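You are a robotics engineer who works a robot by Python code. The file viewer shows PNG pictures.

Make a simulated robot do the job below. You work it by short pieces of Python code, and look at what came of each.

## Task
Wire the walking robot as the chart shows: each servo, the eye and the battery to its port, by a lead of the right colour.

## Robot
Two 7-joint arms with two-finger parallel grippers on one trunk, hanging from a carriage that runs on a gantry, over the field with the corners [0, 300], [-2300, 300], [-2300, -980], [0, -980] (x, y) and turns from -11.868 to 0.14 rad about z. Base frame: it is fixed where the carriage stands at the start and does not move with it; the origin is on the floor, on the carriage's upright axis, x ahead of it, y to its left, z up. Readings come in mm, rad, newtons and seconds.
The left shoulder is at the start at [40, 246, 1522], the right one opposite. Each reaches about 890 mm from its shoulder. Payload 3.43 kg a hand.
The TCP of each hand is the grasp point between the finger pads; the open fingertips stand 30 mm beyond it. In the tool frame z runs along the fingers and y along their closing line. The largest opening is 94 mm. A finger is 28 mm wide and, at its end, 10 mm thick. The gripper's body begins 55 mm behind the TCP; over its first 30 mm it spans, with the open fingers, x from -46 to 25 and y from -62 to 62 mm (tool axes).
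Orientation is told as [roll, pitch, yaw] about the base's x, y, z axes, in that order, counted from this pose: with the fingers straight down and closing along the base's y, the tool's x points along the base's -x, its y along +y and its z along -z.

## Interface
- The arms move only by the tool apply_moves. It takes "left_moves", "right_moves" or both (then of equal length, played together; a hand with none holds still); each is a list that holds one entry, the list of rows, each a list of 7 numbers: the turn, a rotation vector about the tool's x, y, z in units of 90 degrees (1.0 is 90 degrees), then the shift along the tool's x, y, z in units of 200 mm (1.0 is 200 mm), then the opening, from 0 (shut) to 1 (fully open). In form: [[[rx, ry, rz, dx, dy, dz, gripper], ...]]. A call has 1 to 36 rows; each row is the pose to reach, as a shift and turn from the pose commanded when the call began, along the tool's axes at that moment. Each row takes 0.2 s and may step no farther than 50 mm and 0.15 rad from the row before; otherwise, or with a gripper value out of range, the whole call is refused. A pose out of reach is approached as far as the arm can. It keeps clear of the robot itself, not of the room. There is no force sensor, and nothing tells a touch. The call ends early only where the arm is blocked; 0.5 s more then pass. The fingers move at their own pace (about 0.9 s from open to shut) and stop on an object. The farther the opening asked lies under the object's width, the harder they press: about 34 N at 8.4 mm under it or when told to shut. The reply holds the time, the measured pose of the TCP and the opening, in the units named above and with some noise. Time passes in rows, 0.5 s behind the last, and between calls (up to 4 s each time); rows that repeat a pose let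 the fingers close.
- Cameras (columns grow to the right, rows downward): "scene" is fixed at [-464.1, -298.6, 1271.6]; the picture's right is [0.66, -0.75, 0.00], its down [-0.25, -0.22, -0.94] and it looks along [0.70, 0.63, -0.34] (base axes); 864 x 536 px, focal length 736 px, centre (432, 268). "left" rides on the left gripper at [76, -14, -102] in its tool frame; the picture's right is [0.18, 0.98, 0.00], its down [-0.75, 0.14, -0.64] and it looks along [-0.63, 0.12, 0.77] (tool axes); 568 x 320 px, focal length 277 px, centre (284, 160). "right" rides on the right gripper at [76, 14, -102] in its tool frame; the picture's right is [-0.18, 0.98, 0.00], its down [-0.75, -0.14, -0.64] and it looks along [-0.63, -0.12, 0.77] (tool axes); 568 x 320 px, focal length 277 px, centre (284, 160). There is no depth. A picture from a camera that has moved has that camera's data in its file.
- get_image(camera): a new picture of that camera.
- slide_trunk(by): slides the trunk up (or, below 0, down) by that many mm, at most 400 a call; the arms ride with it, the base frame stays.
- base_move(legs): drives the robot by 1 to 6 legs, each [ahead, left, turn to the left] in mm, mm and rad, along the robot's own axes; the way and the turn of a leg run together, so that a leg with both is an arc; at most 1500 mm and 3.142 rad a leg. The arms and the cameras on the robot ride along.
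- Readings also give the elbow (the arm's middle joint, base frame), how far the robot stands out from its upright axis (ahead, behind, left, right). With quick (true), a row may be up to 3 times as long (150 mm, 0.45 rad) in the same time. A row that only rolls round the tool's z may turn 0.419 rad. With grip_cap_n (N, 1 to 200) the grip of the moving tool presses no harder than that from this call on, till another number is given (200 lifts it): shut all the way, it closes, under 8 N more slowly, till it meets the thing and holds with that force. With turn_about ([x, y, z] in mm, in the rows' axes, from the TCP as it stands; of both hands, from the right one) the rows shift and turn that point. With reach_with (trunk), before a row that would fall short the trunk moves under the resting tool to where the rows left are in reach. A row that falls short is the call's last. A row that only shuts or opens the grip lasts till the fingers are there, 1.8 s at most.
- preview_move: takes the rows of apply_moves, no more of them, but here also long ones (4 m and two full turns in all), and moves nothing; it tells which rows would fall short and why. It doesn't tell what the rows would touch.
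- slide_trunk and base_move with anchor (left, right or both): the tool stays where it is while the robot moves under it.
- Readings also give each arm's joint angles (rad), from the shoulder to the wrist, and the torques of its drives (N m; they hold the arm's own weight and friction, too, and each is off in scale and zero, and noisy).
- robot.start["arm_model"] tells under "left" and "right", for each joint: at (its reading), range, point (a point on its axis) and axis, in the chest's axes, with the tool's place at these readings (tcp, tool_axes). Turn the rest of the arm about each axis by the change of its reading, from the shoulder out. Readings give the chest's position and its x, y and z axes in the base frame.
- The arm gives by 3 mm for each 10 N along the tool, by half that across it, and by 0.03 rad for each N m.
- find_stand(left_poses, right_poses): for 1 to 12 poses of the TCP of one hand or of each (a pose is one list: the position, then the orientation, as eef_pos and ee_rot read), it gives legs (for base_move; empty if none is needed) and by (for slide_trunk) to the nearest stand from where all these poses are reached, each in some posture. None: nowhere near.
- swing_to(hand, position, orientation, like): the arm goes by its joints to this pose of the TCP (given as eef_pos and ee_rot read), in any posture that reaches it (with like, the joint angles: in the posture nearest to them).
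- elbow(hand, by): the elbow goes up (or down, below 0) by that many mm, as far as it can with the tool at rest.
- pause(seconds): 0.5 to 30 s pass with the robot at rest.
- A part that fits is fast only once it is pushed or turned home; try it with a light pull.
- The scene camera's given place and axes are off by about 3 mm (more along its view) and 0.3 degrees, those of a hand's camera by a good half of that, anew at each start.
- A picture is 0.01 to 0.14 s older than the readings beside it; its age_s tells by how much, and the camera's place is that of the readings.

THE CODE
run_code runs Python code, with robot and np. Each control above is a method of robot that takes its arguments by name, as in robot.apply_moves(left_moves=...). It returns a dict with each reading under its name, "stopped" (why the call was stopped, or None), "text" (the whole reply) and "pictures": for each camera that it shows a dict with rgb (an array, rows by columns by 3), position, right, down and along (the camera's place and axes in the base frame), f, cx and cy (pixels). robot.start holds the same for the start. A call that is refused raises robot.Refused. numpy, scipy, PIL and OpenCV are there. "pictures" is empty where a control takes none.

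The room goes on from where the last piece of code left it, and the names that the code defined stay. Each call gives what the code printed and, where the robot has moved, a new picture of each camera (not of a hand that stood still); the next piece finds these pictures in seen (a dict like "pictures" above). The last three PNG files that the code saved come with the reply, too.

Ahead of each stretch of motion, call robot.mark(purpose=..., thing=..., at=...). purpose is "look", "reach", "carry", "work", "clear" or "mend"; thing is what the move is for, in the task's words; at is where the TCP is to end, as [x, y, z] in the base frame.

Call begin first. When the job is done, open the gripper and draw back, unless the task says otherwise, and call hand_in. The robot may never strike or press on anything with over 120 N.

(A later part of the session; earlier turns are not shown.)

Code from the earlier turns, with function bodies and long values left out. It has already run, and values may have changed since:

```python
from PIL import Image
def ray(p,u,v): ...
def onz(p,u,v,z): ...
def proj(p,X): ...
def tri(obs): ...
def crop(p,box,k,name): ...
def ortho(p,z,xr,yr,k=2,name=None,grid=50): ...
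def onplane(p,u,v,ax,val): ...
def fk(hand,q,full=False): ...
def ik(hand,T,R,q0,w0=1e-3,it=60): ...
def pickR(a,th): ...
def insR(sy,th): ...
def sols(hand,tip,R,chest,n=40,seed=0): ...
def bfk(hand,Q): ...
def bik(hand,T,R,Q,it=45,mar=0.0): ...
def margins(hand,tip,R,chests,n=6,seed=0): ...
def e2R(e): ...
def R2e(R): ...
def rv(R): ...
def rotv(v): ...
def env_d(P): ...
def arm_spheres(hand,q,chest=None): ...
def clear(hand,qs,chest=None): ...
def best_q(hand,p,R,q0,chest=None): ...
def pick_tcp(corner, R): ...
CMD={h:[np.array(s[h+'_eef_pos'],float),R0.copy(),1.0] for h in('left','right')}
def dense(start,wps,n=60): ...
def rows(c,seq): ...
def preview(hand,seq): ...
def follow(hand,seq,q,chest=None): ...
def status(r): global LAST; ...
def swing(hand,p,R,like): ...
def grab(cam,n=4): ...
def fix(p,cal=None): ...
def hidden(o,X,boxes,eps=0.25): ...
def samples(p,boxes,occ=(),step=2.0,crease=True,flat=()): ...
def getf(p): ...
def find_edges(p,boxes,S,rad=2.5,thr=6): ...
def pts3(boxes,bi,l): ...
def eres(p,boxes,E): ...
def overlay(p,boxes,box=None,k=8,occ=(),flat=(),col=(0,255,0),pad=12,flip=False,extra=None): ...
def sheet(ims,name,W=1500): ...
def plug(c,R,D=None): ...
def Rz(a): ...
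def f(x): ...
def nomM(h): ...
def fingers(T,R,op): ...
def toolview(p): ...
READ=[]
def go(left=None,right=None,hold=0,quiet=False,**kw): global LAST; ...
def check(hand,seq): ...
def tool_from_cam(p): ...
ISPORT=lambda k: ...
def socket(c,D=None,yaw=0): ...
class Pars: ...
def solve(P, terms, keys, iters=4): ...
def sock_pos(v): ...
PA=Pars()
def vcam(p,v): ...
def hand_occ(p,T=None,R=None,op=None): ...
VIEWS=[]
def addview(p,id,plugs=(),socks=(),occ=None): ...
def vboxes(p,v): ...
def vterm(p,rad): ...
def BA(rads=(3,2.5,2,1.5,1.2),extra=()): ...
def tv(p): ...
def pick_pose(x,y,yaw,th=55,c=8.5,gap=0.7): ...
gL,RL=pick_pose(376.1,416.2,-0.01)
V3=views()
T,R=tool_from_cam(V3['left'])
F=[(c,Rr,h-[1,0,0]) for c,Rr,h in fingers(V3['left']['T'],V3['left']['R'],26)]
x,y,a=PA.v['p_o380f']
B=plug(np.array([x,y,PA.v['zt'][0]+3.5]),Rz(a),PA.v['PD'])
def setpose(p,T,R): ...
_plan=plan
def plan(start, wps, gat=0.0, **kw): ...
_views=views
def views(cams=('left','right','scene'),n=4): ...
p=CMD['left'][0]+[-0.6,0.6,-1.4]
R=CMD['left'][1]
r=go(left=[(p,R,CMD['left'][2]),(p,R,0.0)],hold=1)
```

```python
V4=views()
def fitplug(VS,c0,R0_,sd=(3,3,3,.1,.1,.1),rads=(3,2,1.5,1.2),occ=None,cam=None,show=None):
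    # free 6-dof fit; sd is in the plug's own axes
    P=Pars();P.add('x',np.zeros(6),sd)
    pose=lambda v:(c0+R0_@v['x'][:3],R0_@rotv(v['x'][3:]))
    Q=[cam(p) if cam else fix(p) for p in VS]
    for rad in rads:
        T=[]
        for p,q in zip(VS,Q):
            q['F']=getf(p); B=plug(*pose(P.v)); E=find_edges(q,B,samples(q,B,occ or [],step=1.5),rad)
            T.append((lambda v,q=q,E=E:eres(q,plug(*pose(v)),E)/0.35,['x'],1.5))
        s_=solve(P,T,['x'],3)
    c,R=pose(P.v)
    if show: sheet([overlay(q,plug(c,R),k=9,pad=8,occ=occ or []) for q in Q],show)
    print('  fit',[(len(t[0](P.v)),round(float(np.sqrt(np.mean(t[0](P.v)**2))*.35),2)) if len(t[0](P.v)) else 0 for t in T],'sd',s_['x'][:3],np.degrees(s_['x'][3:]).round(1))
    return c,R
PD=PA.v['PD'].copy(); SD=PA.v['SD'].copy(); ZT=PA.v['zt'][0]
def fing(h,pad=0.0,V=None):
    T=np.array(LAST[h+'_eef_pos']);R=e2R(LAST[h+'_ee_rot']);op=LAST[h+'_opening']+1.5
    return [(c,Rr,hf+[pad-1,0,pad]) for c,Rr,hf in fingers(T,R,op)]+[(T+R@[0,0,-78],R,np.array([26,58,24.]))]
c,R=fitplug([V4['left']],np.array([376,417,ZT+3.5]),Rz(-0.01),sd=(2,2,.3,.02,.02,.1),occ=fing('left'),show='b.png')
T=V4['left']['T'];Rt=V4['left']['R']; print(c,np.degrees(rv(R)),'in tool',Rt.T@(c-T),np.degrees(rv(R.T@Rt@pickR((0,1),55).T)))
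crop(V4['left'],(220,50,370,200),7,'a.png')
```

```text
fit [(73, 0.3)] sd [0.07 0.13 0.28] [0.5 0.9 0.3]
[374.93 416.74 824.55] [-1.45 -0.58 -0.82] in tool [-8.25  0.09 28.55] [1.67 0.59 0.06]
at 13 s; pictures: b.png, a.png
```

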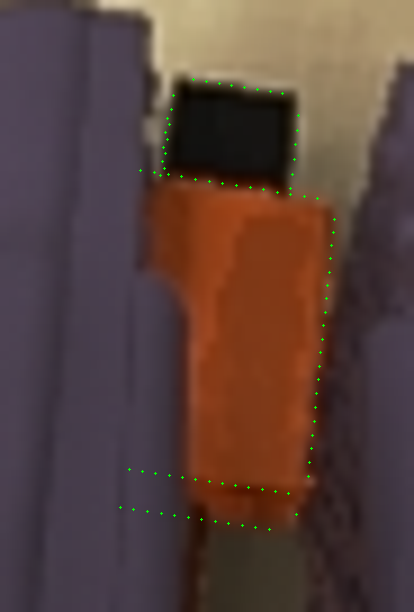

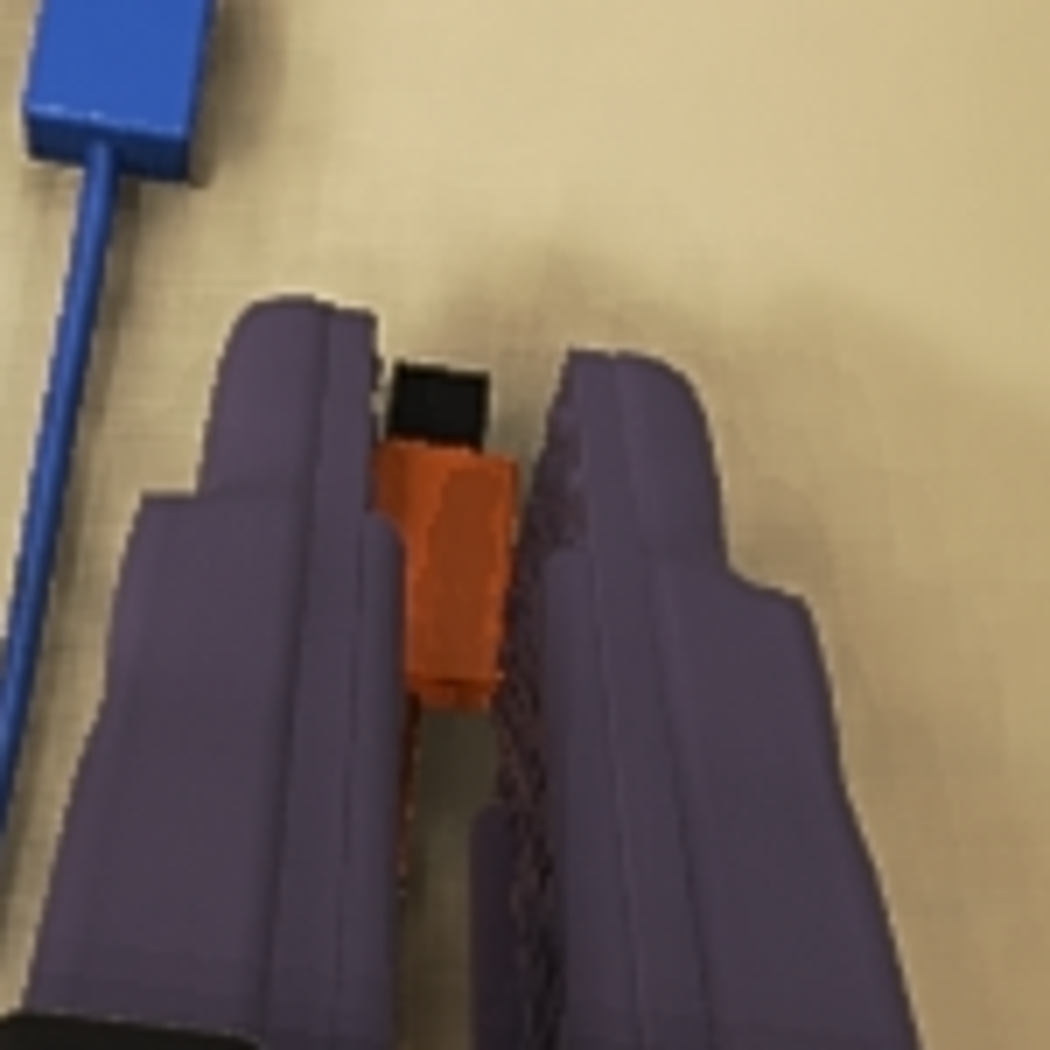

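```python
INH={'left':(np.array([-8.7,0,28.9]),pickR((0,1),55).T@np.eye(3))}
def at_plug(h,c,R): return np.array(c,float)-R@INH[h][0]
w=[]
for c,t in [((375,410,870),50),((372,345,1000),15),((355,270,1075),-20),((260,190,1075),-35)]:
    R=pickR((0,1),t); w.append((at_plug('left',c,R),R,None))
seq=plan(CMD['left'],w,v=32,w=0.11); check('left',seq)
robot.mark(purpose='carry',thing='orange lead',at=seq[-1][0].tolist())
r=go(left=seq)
```

```text
left 18 rows ok False margin 0.00 j2 {'wallx': 64, 'wally': 224, 'sill': 142, 'chart': 100, 'table': 14, 'walker': 175} | every row is in reach
l [ 259.8  212.5 1094.1] err [-0.2 -1.2  0.4] [ 1.  2. -2.] op 12.5 q [ 0.96  1.35 -1.74  2.24 -0.6  -0.07  0.61]
r [150.1  10.6 980.3] err [0.1 0.6 0.3] [0. 2. 1.] op 94.0 q [ 0.24  0.64 -1.42  2.01 -0.5  -0.78  0.43]
t 18.8 chest [-0.9, 0.5, 1522.6]
at 19 s; pictures: scene, left
```

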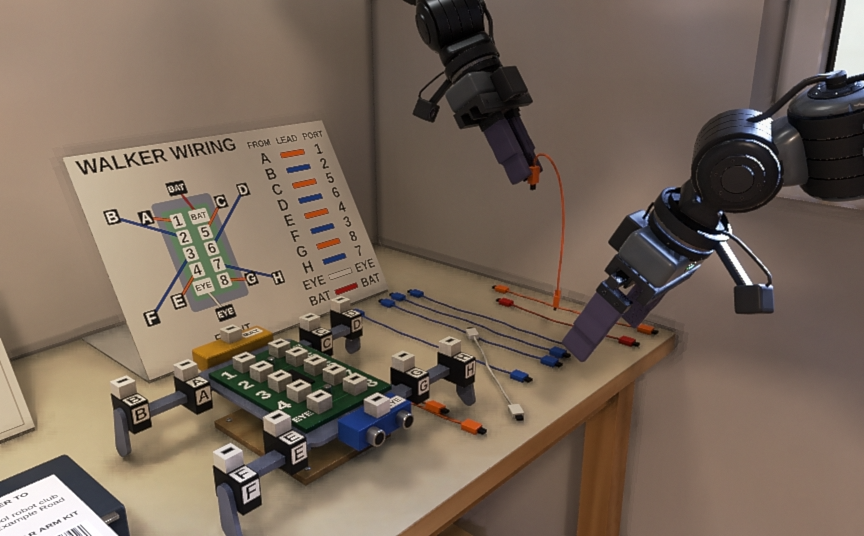

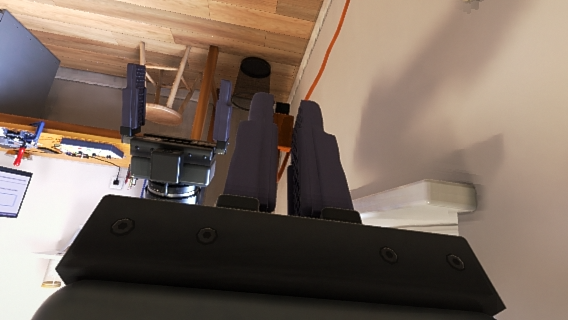

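```python
V5=views()
crop(V5['scene'],(480,120,620,330),5,'a.png'); Image.fromarray(V5['right']['rgb']).rotate(180).resize((1420,800),Image.BICUBIC).save('b.png')
fr=[robot.get_image(camera='scene')['pictures']['scene']['rgb'] for i in range(4)]
sheet([Image.fromarray(f).crop((540,275,575,320)).resize((350,450),Image.BICUBIC) for f in fr],'c.png')
```

```text
at 23 s; pictures: a.png, b.png, c.png
```

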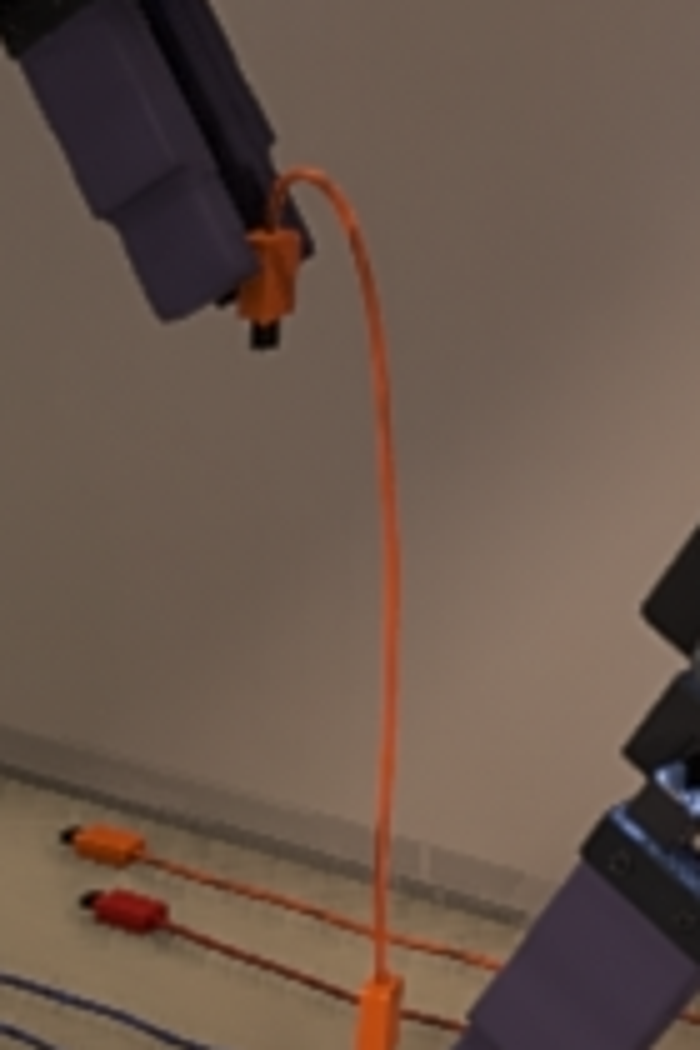

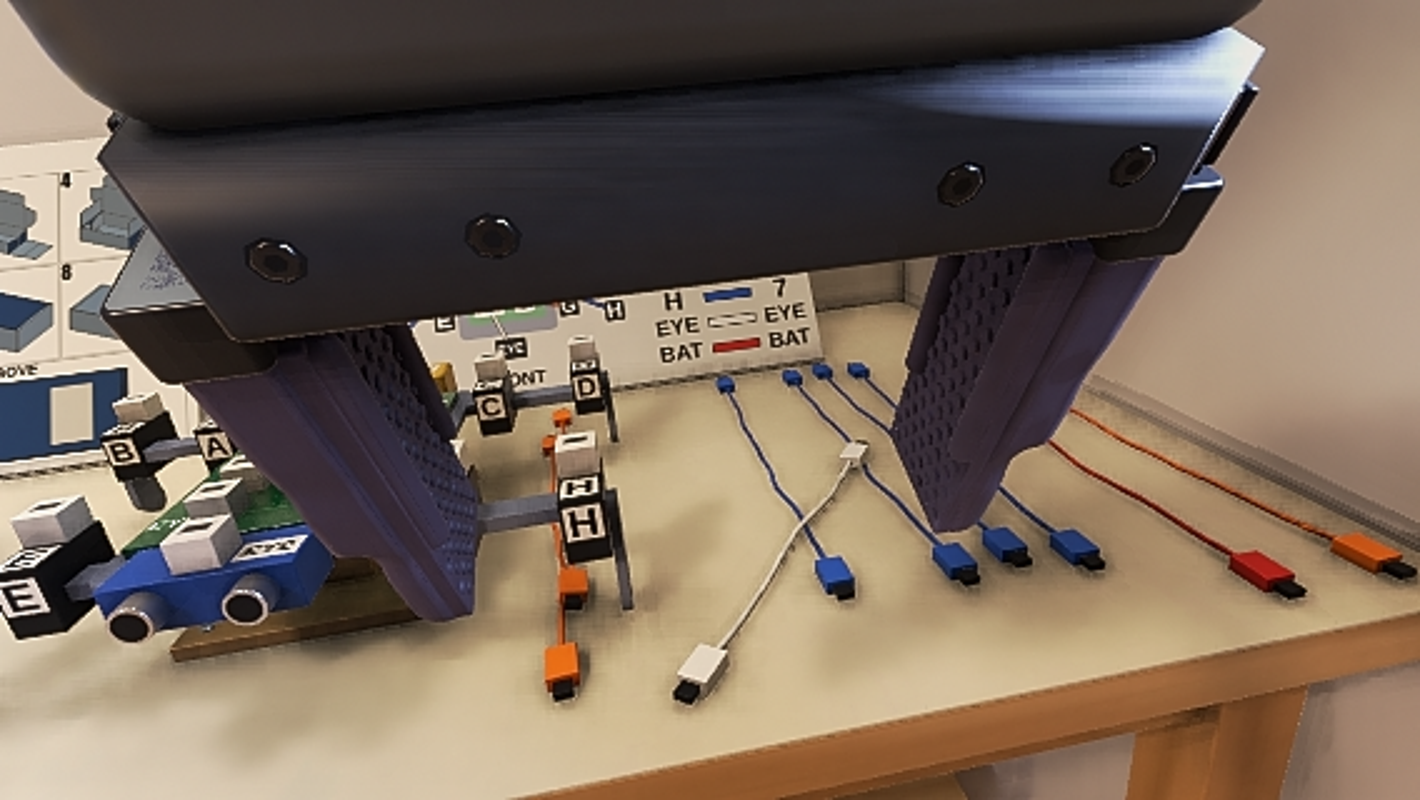

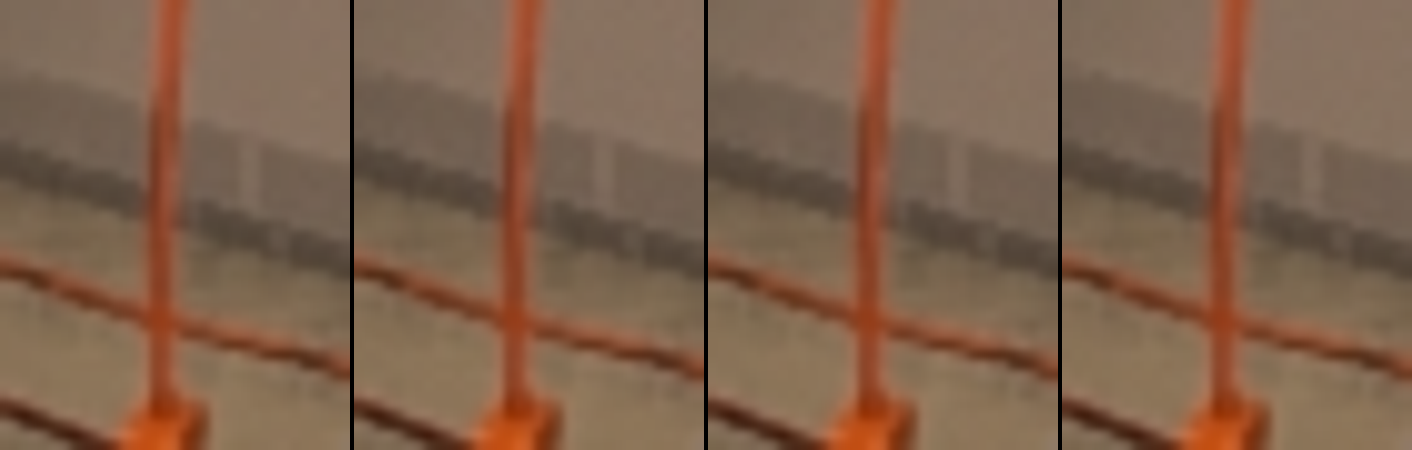

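```python
V5=views()
S=fix(V5['scene'])
sheet([overlay(S,[],(520,290,600,370),9),overlay(S,[],(505,135,570,200),11)],'a.png')
print([onplane(S,555.5,325,0,x) for x in (240,260,280,300)])
print([onplane(S,558,230,0,x) for x in (240,260,280,300)])
T=V5['left']['T'];Rt=V5['left']['R']
c,R=fitplug([V5['left'],V5['scene']],T+Rt@INH['left'][0],Rt@INH['left'][1],sd=(.5,2,2,.1,.02,.02),occ=fing('left'),show='b.png')
print(c,'in tool',Rt.T@(c-T),np.degrees(rv(R.T@Rt@INH['left'][1])))
```

```text
[array([240.  , 133.72, 902.18]), array([260.  , 145.93, 891.84]), array([280.  , 158.13, 881.5 ]), array([300.  , 170.34, 871.16])]
[array([ 240.  ,  138.02, 1020.75]), array([ 260.  ,  150.34, 1013.78]), array([ 280.  ,  162.67, 1006.8 ]), array([300.  , 175.  , 999.83])]
  fit [(72, 0.24), (42, 0.33)] sd [0.06 0.06 0.12] [0.5 0.8 0.3]
[ 259.83  188.31 1075.04] in tool [-8.91  0.12 29.47] [ 1.16 -0.11  0.25]
at 23 s; pictures: a.png, b.png
```

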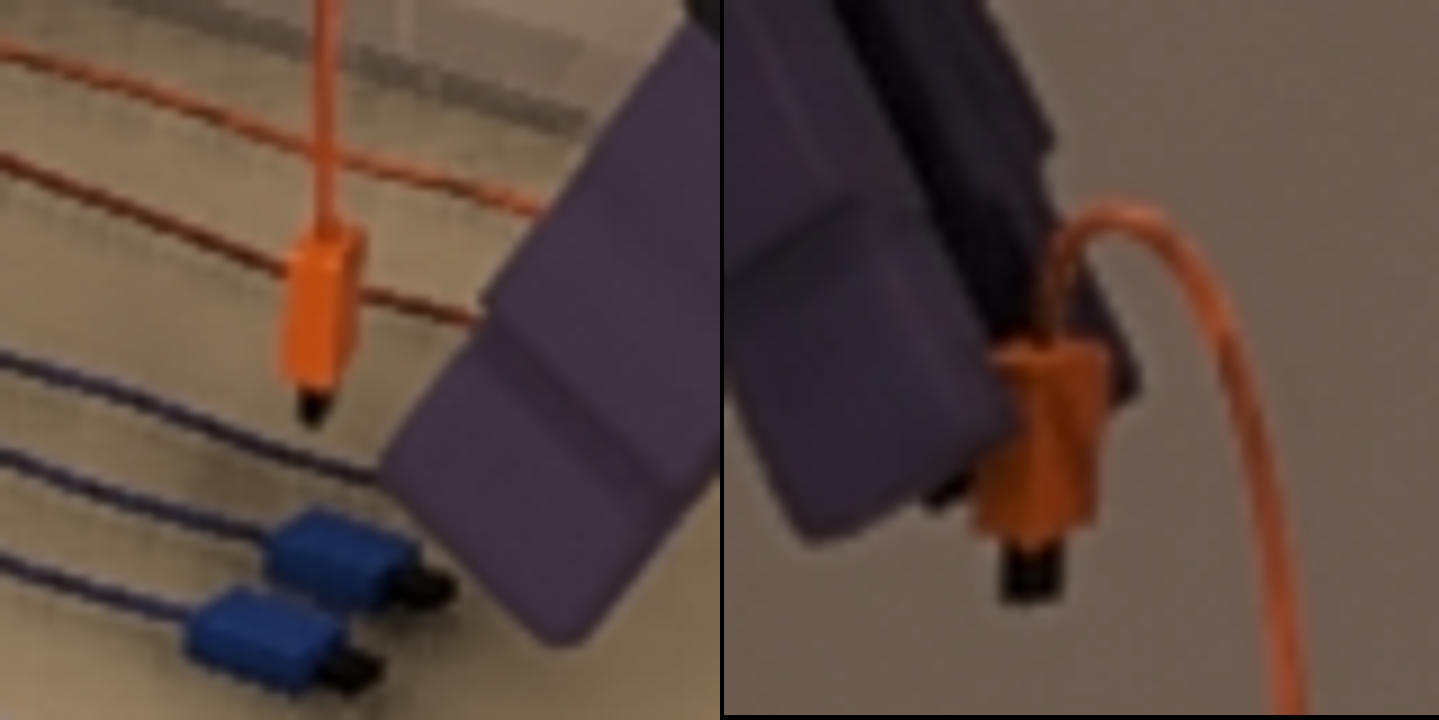

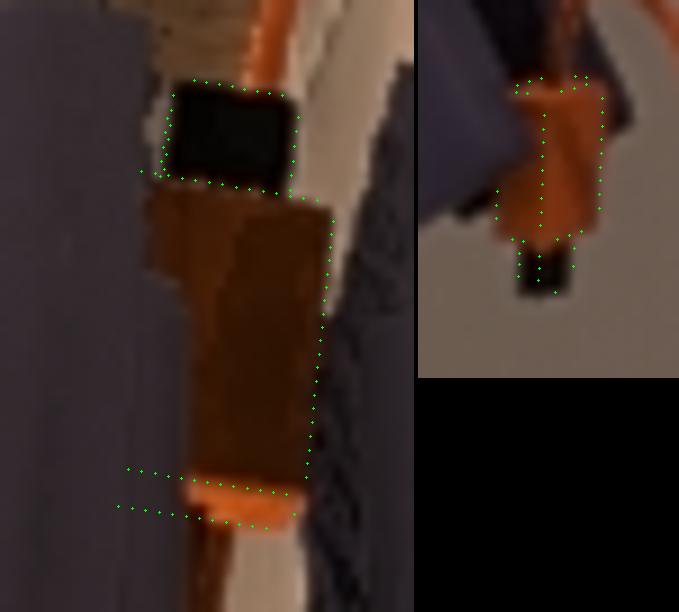

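```python
INH['left']=(Rt.T@(c-T),INH['left'][1])
R=Rz(0.2)@insR(-1,60); p=np.array([268,150,888.])-Rz(0.2)@[0,60,0]-30*R[:,2]
seq=plan(CMD['right'],[(p,R,40)],v=35); check('right',seq)
robot.mark(purpose='reach',thing='orange lead (its hanging plug)',at=p.tolist())
r=go(right=seq)
```

```text
right 7 rows ok True margin 0.54 j4 {'wallx': 128, 'wally': 606, 'sill': 40, 'chart': 422, 'table': 64, 'walker': 104} | every row is in reach
l [ 260.3  212.8 1094.1] err [ 0.3 -0.9  0.4] [ 1.  2. -2.] op 12.5 q [ 0.96  1.35 -1.74  2.24 -0.61 -0.07  0.61]
r [284.5  78.4 913.5] err [ 1.6  1.9 -0.5] [-4.  0.  4.] op 40.3 q [ 0.48  0.27 -1.34  1.38 -0.78 -0.47  0.32]
t 24.9 chest [-1.0, 0.5, 1522.6]
at 25 s; pictures: scene, right
```

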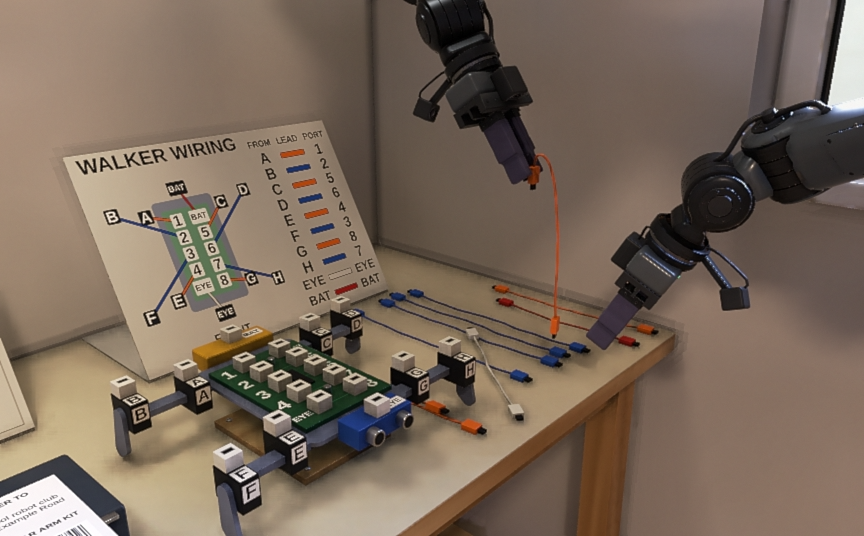

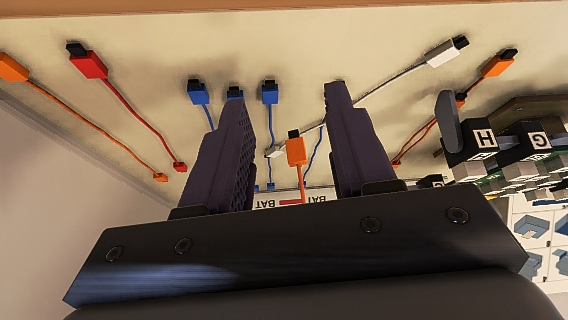

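```python
V6=views()
sheet([overlay(fix(V6['right']),[],(200,40,370,200),5,flip=True),overlay(fix(V6['scene']),[],(520,290,600,370),8)],'a.png',1600)
```

```text
at 25 s; pictures: a.png
```

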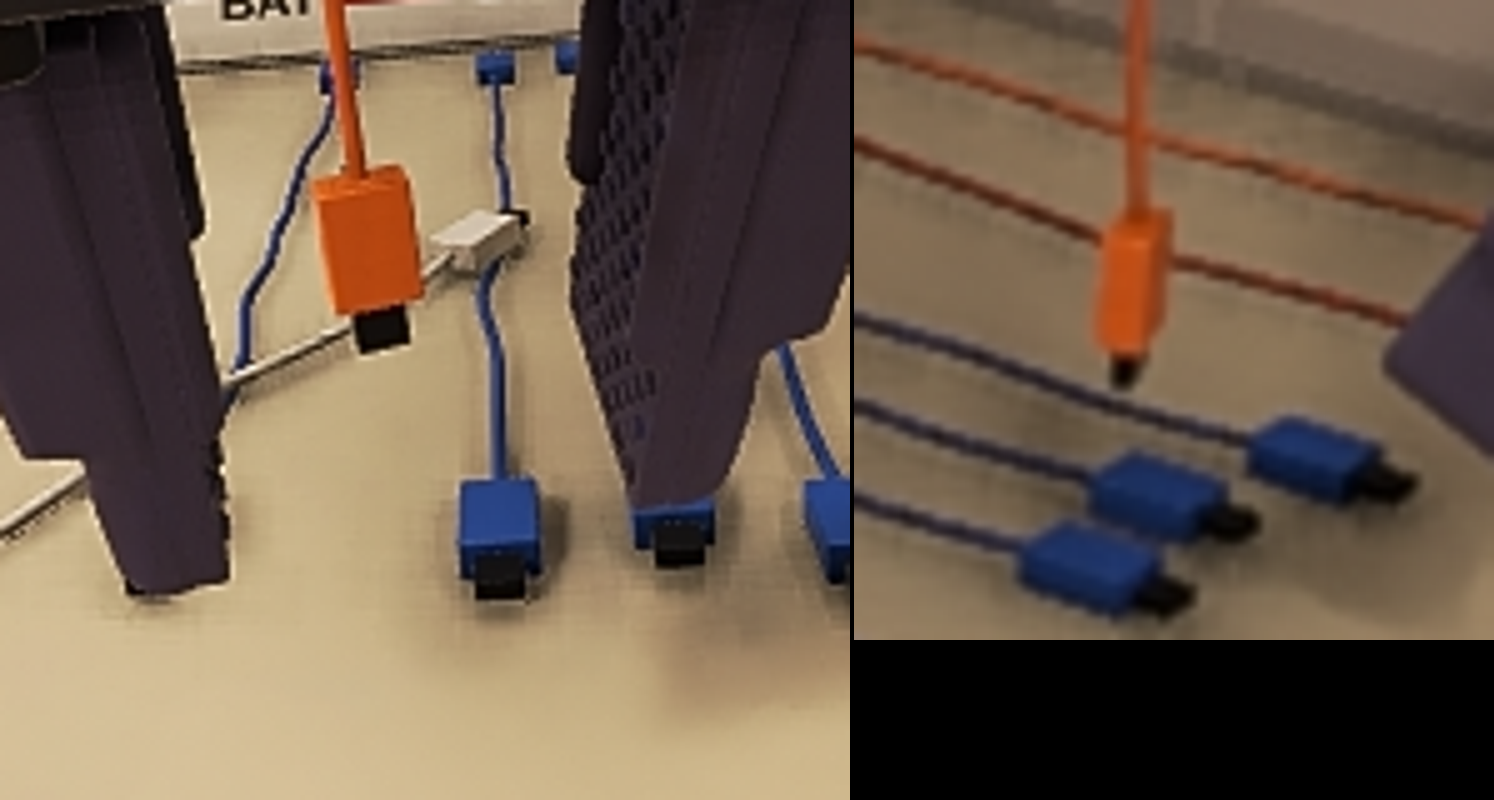

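```python
addview(V5['right'],'r5',['on1','on2','b230n','b290n','b320n','b350n','redn','o456n'],['H','eye','E','EYE','B','C'])
addview(V6['right'],'r6',['on1','b290n','b350n','redn','o456n','redf','o456f'],['H','G'])
PA.m['zt'][:]=820.2; PA.sd['zt'][:]=0.5
sd=BA((3,2,1.5,1.2))
PD=PA.v['PD'].copy(); SD=PA.v['SD'].copy(); ZT=PA.v['zt'][0]
RD=np.column_stack([[1,0,0],[0,0,-1],[0,1,0.]])
X,e=tri([(fix(V6['right']),296.5,151),(fix(V6['scene']),555,325.5)]); print(X,e)
c,R=fitplug([V6['right'],V6['scene']],X,Rz(0.3)@RD,sd=(2,2,2,.15,.4,.15),occ=fing('right'),show='a.png')
print(c,np.degrees(rv(R@RD.T)))
```

```text
sc0 1348 rms 0.26 
l0 167 rms 0.23 [-0.1 -0.2  0.2  0.3  1.  -1.2]
r0 135 rms 0.18 [-0.4  0.3  0.  -0.6 -0.8 -0.6]
l1 171 rms 0.20 [-0.3 -0.3 -0.3  0.7 -0.1 -0.6]
r1 580 rms 0.33 [-0.2 -0.   0.1  1.2  0.2  0.4]
l2 264 rms 0.21 [ 0.4 -0.3  0.1 -0.4 -0.1  0.8]
l3 363 rms 0.23 [ 0.2  0.3 -0.1 -0.2 -0.9  1. ]
r5 548 rms 0.32 [-0.2 -0.3  0.2  0.   0.5  0.6]
r6 416 rms 0.24 [ 0.7 -0.1 -0.4 -0.3 -0.3 -0.2]
left [ 0.92 -2.66 -0.91  1.57 -0.15  0.04] [0.68 0.61 0.61 1.79 1.61 1.41]
right [-1.04 -0.4  -0.12  1.01 -1.39  1.2 ] [0.58 0.53 0.73 0.9  1.29 0.9 ]
scene [-3.64  4.73  1.87  0.71 -0.91  0.65] [1.35 0.51 1.48 0.26 1.24 0.48]
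W [ -34.53  284.86   -0.    907.98  900.17  908.07  908.13   84.08   78.71  146.     92.75  120.74 -124.64   23.99   31.97   -2.91] [0.6  0.65 0.   0.43 0.43 0.45 0.43 0.14 0.14 0.23 0.16 0.33 0.21 0.05 0.06 0.09]
SD [17.73 18.02 14.03 10.48  5.11] [0.05 0.07 0.04 0.19 0.12]
PD [13.6  19.73  7.17  8.05  7.88  3.48] [0.03 0.05 0.04 0.06 0.05 0.08]
zt [820.37] [0.43]
[270.69 153.5  884.8 ] [array([ 0. , -0.1]), array([-0. , -0.1])]
  fit [(92, 0.28), (40, 0.27)] sd [0.05 0.07 0.11] [0.6 0.7 0.3]
[271.04 153.4  885.58] [ 2.96 -1.44 14.11]
at 25 s; pictures: a.png
```

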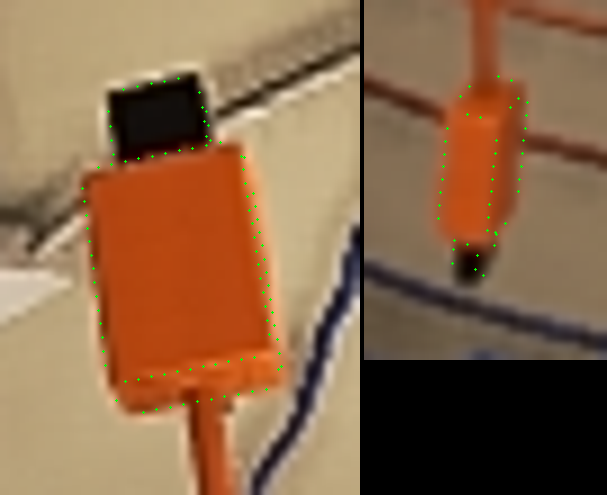

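```python
RI={'left':insR(1,55),'right':insR(-1,60)}
def air_pose(h,c,Rp,RIh=None):
    R=Rp@RD.T@(RI[h] if RIh is None else RIh)
    return c+Rp[:,1]*1.5-R@np.array([-1,0,30.]),R
p,Rg=air_pose('right',c,R)
seq=plan(CMD['right'],[(p,Rg,None)],v=20); check('right',seq)
robot.mark(purpose='reach',thing='orange lead (its hanging plug)',at=p.tolist())
r=go(right=seq+[seq[-1],(p,Rg,0.0)])
INH['right']=(Rg.T@(c-p),Rg.T@R); print(INH['right'])
```

```text
right 6 rows ok True margin 0.54 j2 {'wallx': 129, 'wally': 545, 'sill': 41, 'chart': 362, 'table': 59, 'walker': 103} | every row is in reach
l [ 260.3  212.8 1094.1] err [ 0.3 -0.9  0.4] [ 1.  2. -2.] op 12.5 q [ 0.96  1.35 -1.74  2.24 -0.61 -0.07  0.61]
r [274.9 136.5 908.8] err [ 0.4 -0.2  0. ] [ 1.  5. -2.] op 12.9 q [ 0.48  0.13 -1.37  1.24 -0.72 -0.43  0.24]
t 27.3 chest [-0.9, 0.5, 1522.6]
(array([-1.75, -0.  , 28.7 ]), array([[ 0.  ,  0.5 , -0.87],
       [-1.  , -0.  , -0.  ],
       [ 0.  ,  0.87,  0.5 ]]))
at 27 s; pictures: scene, right
```

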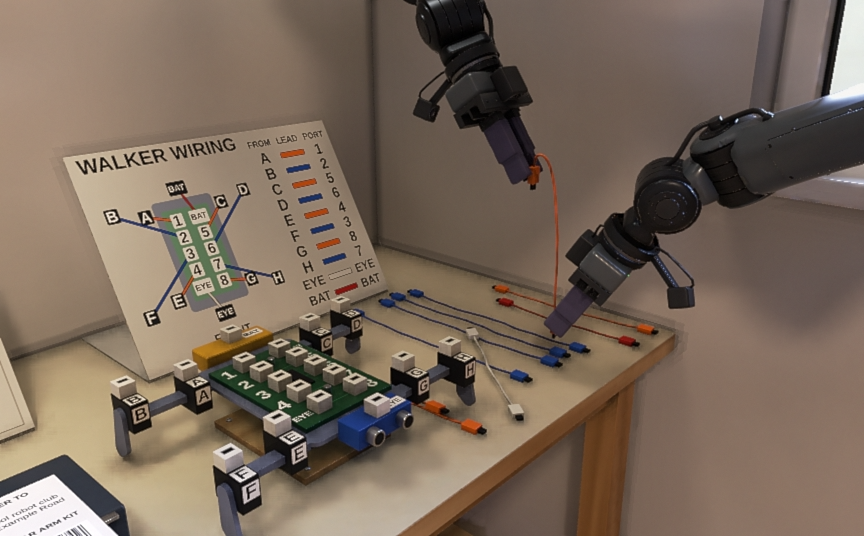

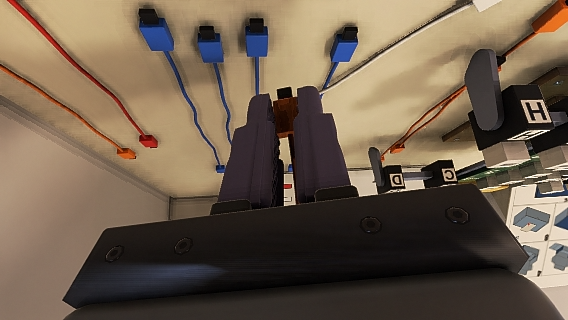

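```python
V7=views()
def inhand(h,V,cams,sd=(.7,2,2,.15,.03,.03),show='a.png',upd=True,occ=(),rads=(3,2,1.5,1.2)):
    T=np.array(LAST[h+'_eef_pos']);Rt=e2R(LAST[h+'_ee_rot'])
    c,R=fitplug([V[k] for k in cams],T+Rt@INH[h][0],Rt@INH[h][1],sd=sd,occ=fing('left')+fing('right')+list(occ),show=show,rads=rads)
    print(h,'plug',c,'tilt',np.degrees(rv(R@RD.T)).round(1),'in tool',Rt.T@(c-T),'change',R.T@(c-T-Rt@INH[h][0]),np.degrees(rv((Rt@INH[h][1]).T@R)).round(1))
    if upd: INH[h]=(Rt.T@(c-T),Rt.T@R)
    return c,R
inhand('right',V7,['right','scene'])
```

```text
fit [(82, 0.32), (8, 0.31)] sd [0.07 0.17 0.29] [0.5 1.  0.3]
right plug [271.17 153.69 885.37] tilt [ 0.9 -1.4 15.6] in tool [-2.04  0.1  29.23] change [-0.09  0.3   0.53] [-2.2 -1.6  0.1]
at 27 s; pictures: a.png
```

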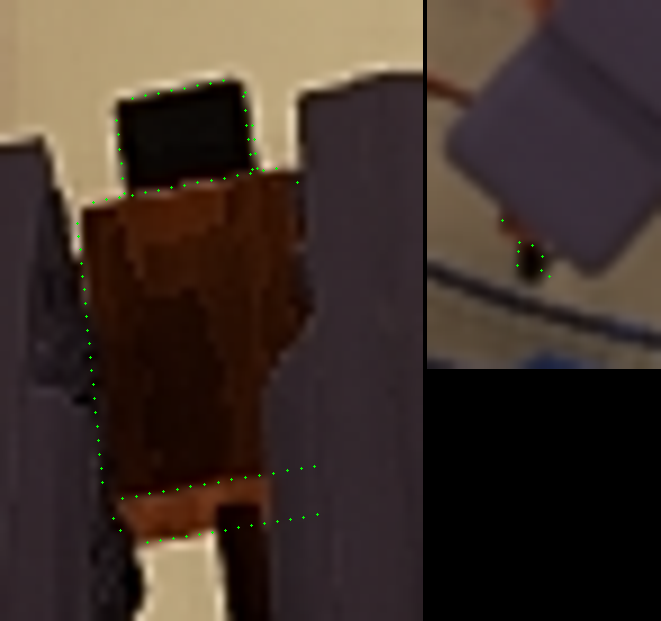

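```python
SK=sock_pos(PA.v)
def hand_for(h,c,Rp=None):
    Rp=RD if Rp is None else Rp
    R=Rp@INH[h][1].T; return np.array(c,float)-R@INH[h][0],R
def over(k,h): return SK[k]+[0,0,h+PD[1]/2+PD[4]]   # plug centre with the tongue's tip h over the socket's top
def plan2(wl,wr,**kw):
    n=max(len(plan(CMD['left'],wl,**kw)),len(plan(CMD['right'],wr,**kw)))
    return plan(CMD['left'],wl,n=n,**kw),plan(CMD['right'],wr,n=n,**kw)
def hand_boxes(T,R,op,h):
    sg=1 if h=='left' else -1
    return fingers(T,R,op)+[(T+R@[0,0,-82],R,np.array([25,52,27.])),(T+R@[-38,0,-95],R,np.array([10,25,22.])),(T+R@[0,0,-140],R,np.array([38,38,32.])),(T+R@[0,0,-190],R,np.array([45,45,42.])),(T+R@[84,-14*sg,-110],R,np.array([20,20,20.]))]
GR=np.array([[i,j,k] for i in np.linspace(-1,1,5) for j in np.linspace(-1,1,5) for k in np.linspace(-1,1,5) if max(abs(i),abs(j),abs(k))==1])
def bdist(A,B):
    P=np.vstack([c+(GR*h)@R.T for c,R,h in A]); return min(np.linalg.norm(np.maximum(np.abs((P-c)@R)-h,0),axis=1).min() for c,R,h in B)
def pair(sl,sr):
    n=max(len(sl),len(sr)); sl=sl+[sl[-1]]*(n-len(sl)); sr=sr+[sr[-1]]*(n-len(sr))
    d=[bdist(hand_boxes(a[0],a[1],max(13,a[2]*94),'left'),hand_boxes(b[0],b[1],max(13,b[2]*94),'right')) for a,b in zip(sl,sr)]
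    pd=[np.linalg.norm(a[0]+a[1]@INH['left'][0]-b[0]-b[1]@INH['right'][0]) for a,b in zip(sl,sr)]
    print('hands gap',np.round(d).astype(int),'\nplug dist',np.round(pd).astype(int))
    print('both:',robot.preview_move(left_moves=[rows(CMD['left'],sl)],right_moves=[rows(CMD['right'],sr)])['text'])
wl=[(*hand_for('left',c),None) for c in [(190,205,1020),(60,216,985),over('8',35)]]
wr=[(*hand_for('right',c),None) for c in [(255,155,940),(170,170,975),over('G',35)]]
sl,sr=plan2(wl,wr,v=30); check('left',sl);check('right',sr);pair(sl,sr)
```

```text
left 13 rows ok True margin 0.28 j4 {'wallx': 187, 'wally': 71, 'sill': 193, 'chart': 187, 'table': 122, 'walker': 29} | every row is in reach
right 13 rows ok True margin 0.55 j2 {'wallx': 143, 'wally': 493, 'sill': 55, 'chart': 336, 'table': 67, 'walker': 41} | every row is in reach
hands gap [77 65 55 62 52 43 37 33 29 27 27 27 26] 
plug dist [179 153 123 101  86  77  71  67  65  63  62  62  62]
both: every row is in reach
at 27 s; pictures: scene
```

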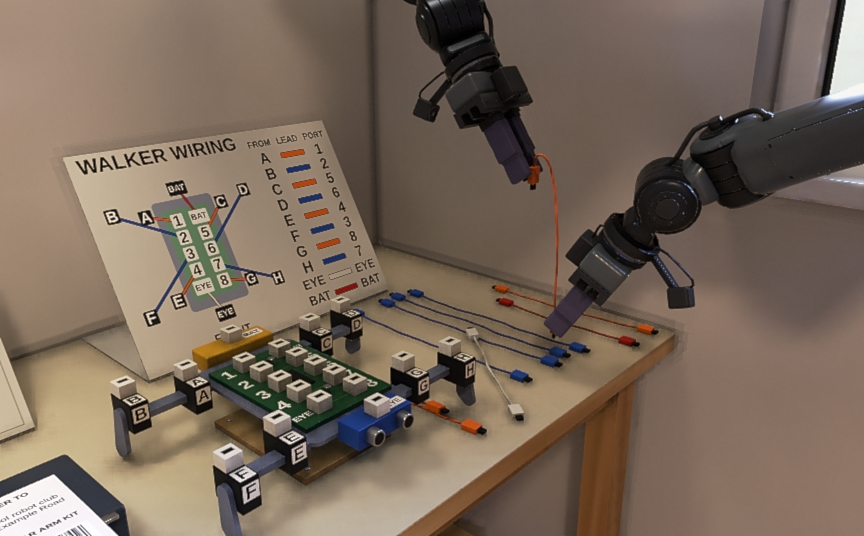

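```python
robot.mark(purpose='carry',thing='orange lead to port 8 and servo G',at=sl[-1][0].tolist())
r=go(left=sl,right=sr)
```

```text
l [-11.1 242.8 973.4] err [-0.3  0.6  1.4] [ 1.  2. -4.] op 12.5 q [ 0.33  1.31 -2.13  2.08  0.25 -0.13 -0.04]
r [ 48.7 189.6 984.8] err [-0.3  0.9  0.4] [ 1. -5. -1.] op 12.9 q [ 0.24  0.15 -1.77  1.73 -0.1  -0.99  0.38]
t 30.4 chest [-0.2, -0.1, 1520.7]
at 30 s; pictures: scene, right, left
```

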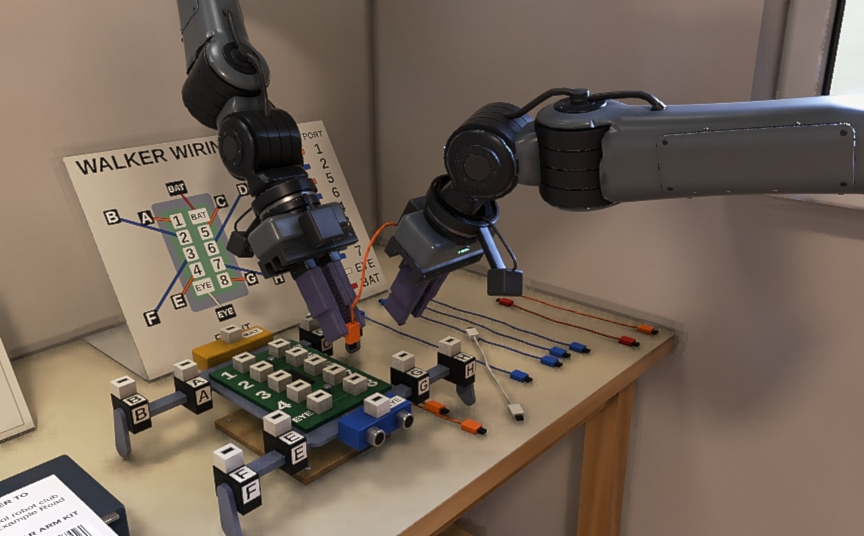

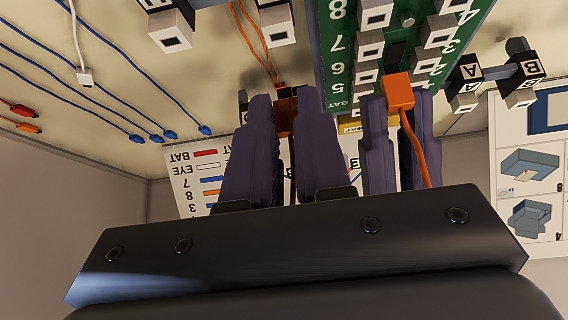

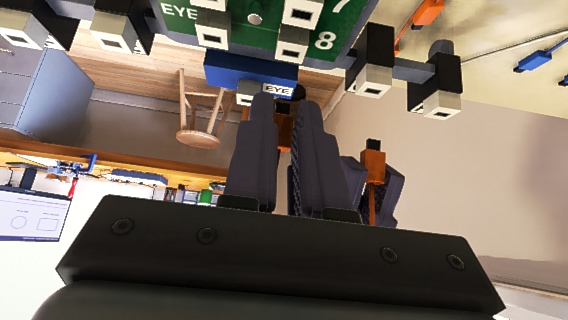

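```python
V8=views()
def look(V,name='a.png',box=(170,200,520,480),k=3):
    ims=[overlay(V['scene'],[],box,k)]
    sheet(ims,name)
    sheet([overlay(V[h],[],(84,0,484,230),2.6,flip=True) for h in('left','right')],'b.png',1100)
look(V8)
```

```text
at 30 s; pictures: a.png, b.png
```

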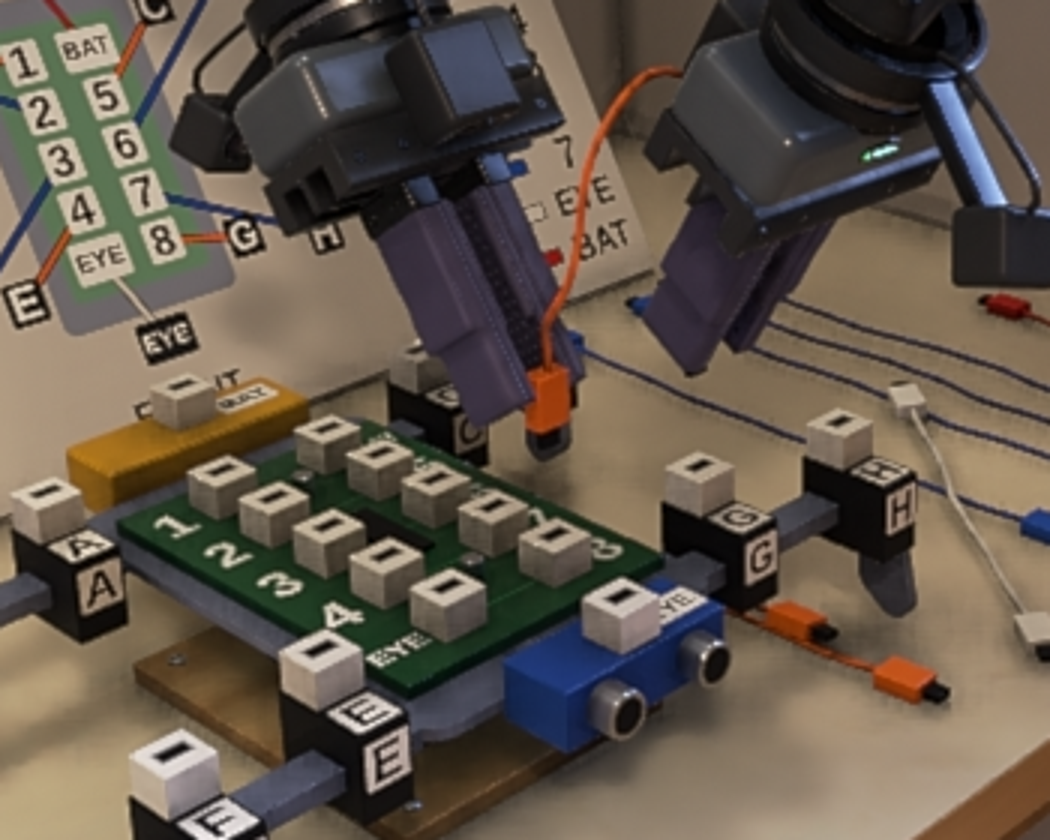

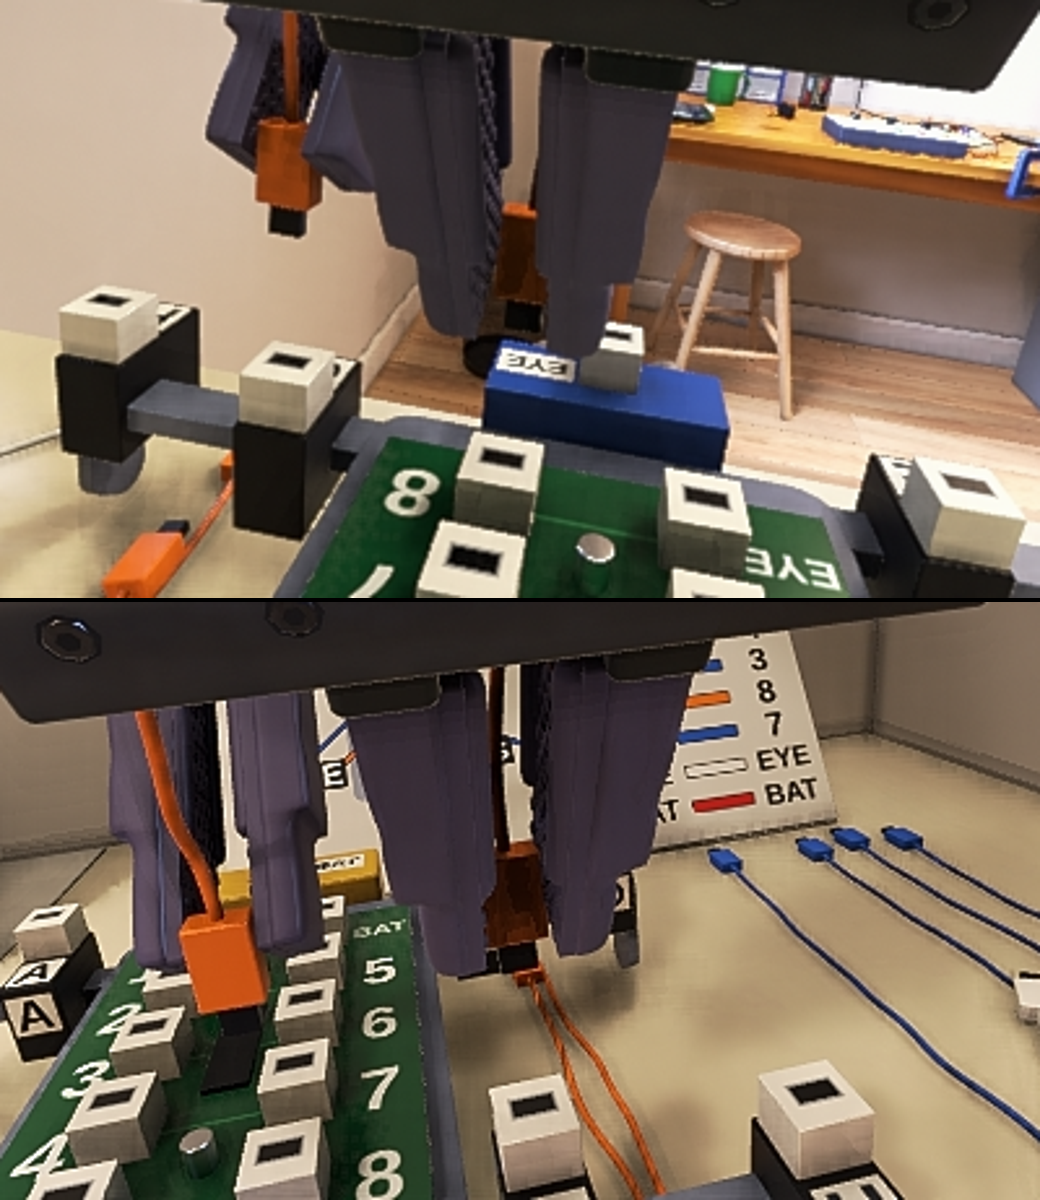

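```python
def toolpose(h): return np.array(LAST[h+'_eef_pos']),e2R(LAST[h+'_ee_rot'])
def held_boxes(h):
    T,R=toolpose(h); return plug(T+R@INH[h][0],R@INH[h][1])
def near_socks(p,maxd=300):
    q=fix(p); out=[]
    for k,X in SK.items():
        d=(X-q['position'])@q['along']
        if 40<d<maxd:
            u,v=proj(q,X)
            if -10<u<578 and -10<v<230: out.append(k)
    return out
def grow(B,m): return [(c,R,np.array(h)+m) for c,R,h in B]
for h in('left','right'):
    o='right' if h=='left' else 'left'
    addview(V8[h],h[0]+'8',[],near_socks(V8[h]),occ=grow(fing(o),1.5)+grow(held_boxes('left')+held_boxes('right'),1))
sd=BA((4,3,2,1.5,1.2))
PD=PA.v['PD'].copy(); SD=PA.v['SD'].copy(); SK=sock_pos(PA.v)
ims=[]
for h in('left','right'):
    p=V8[h];B,fl=vboxes(p,PA.v); ims.append(overlay(vcam(p,PA.v),B,(150,0,480,150),4.5,occ=p['occ'],flat=fl,flip=True))
sheet(ims,'a.png')
```

```text
sc0 1343 rms 0.26 
l0 167 rms 0.23 [-0.1  0.1  0.  -0.2  0.2 -0.8]
r0 135 rms 0.18 [-0.3  0.1 -0.  -0.1 -0.4 -0.9]
l1 170 rms 0.20 [-0.3 -0.2 -0.2  0.4 -0.4 -0.5]
r1 577 rms 0.33 [-0.1 -0.2  0.1  1.1 -0.2  0.1]
l2 261 rms 0.22 [ 0.4 -0.2  0.1 -0.6 -0.1  0.7]
l3 363 rms 0.23 [ 0.4  0.4 -0.1 -0.3 -1.   0.9]
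r5 542 rms 0.32 [-0.1 -0.5  0.2 -0.3  0.1  0.3]
r6 405 rms 0.24 [ 0.7 -0.3 -0.5 -0.7  0.  -0.3]
l8 739 rms 0.29 [-0.3 -0.6  0.1  1.3  1.8 -0.4]
r8 837 rms 0.31 [-0.6  0.8  0.3  0.2  0.2  1.1]
left [ 0.12 -2.82 -0.95  2.46  2.45 -0.07] [0.54 0.47 0.45 1.26 1.21 1.03]
right [-1.25 -0.09  0.31  1.16 -0.91  1.44] [0.51 0.45 0.56 0.79 1.08 0.77]
scene [-3.14  4.48  2.27  0.58 -1.51  0.79] [0.97 0.45 1.14 0.25 0.94 0.41]
W [ -34.3   285.03   -0.    908.13  900.19  908.07  908.23   83.95   78.86  145.97   92.91  120.79 -124.73   23.99   31.98   -2.88] [0.5  0.43 0.   0.36 0.35 0.38 0.36 0.1  0.11 0.17 0.13 0.31 0.17 0.03 0.05 0.05]
SD [17.84 17.81 13.89 10.15  5.25] [0.03 0.04 0.03 0.07 0.05]
PD [13.59 19.72  7.16  8.04  7.88  3.49] [0.03 0.05 0.04 0.06 0.05 0.08]
zt [820.54] [0.37]
at 30 s; pictures: a.png
```

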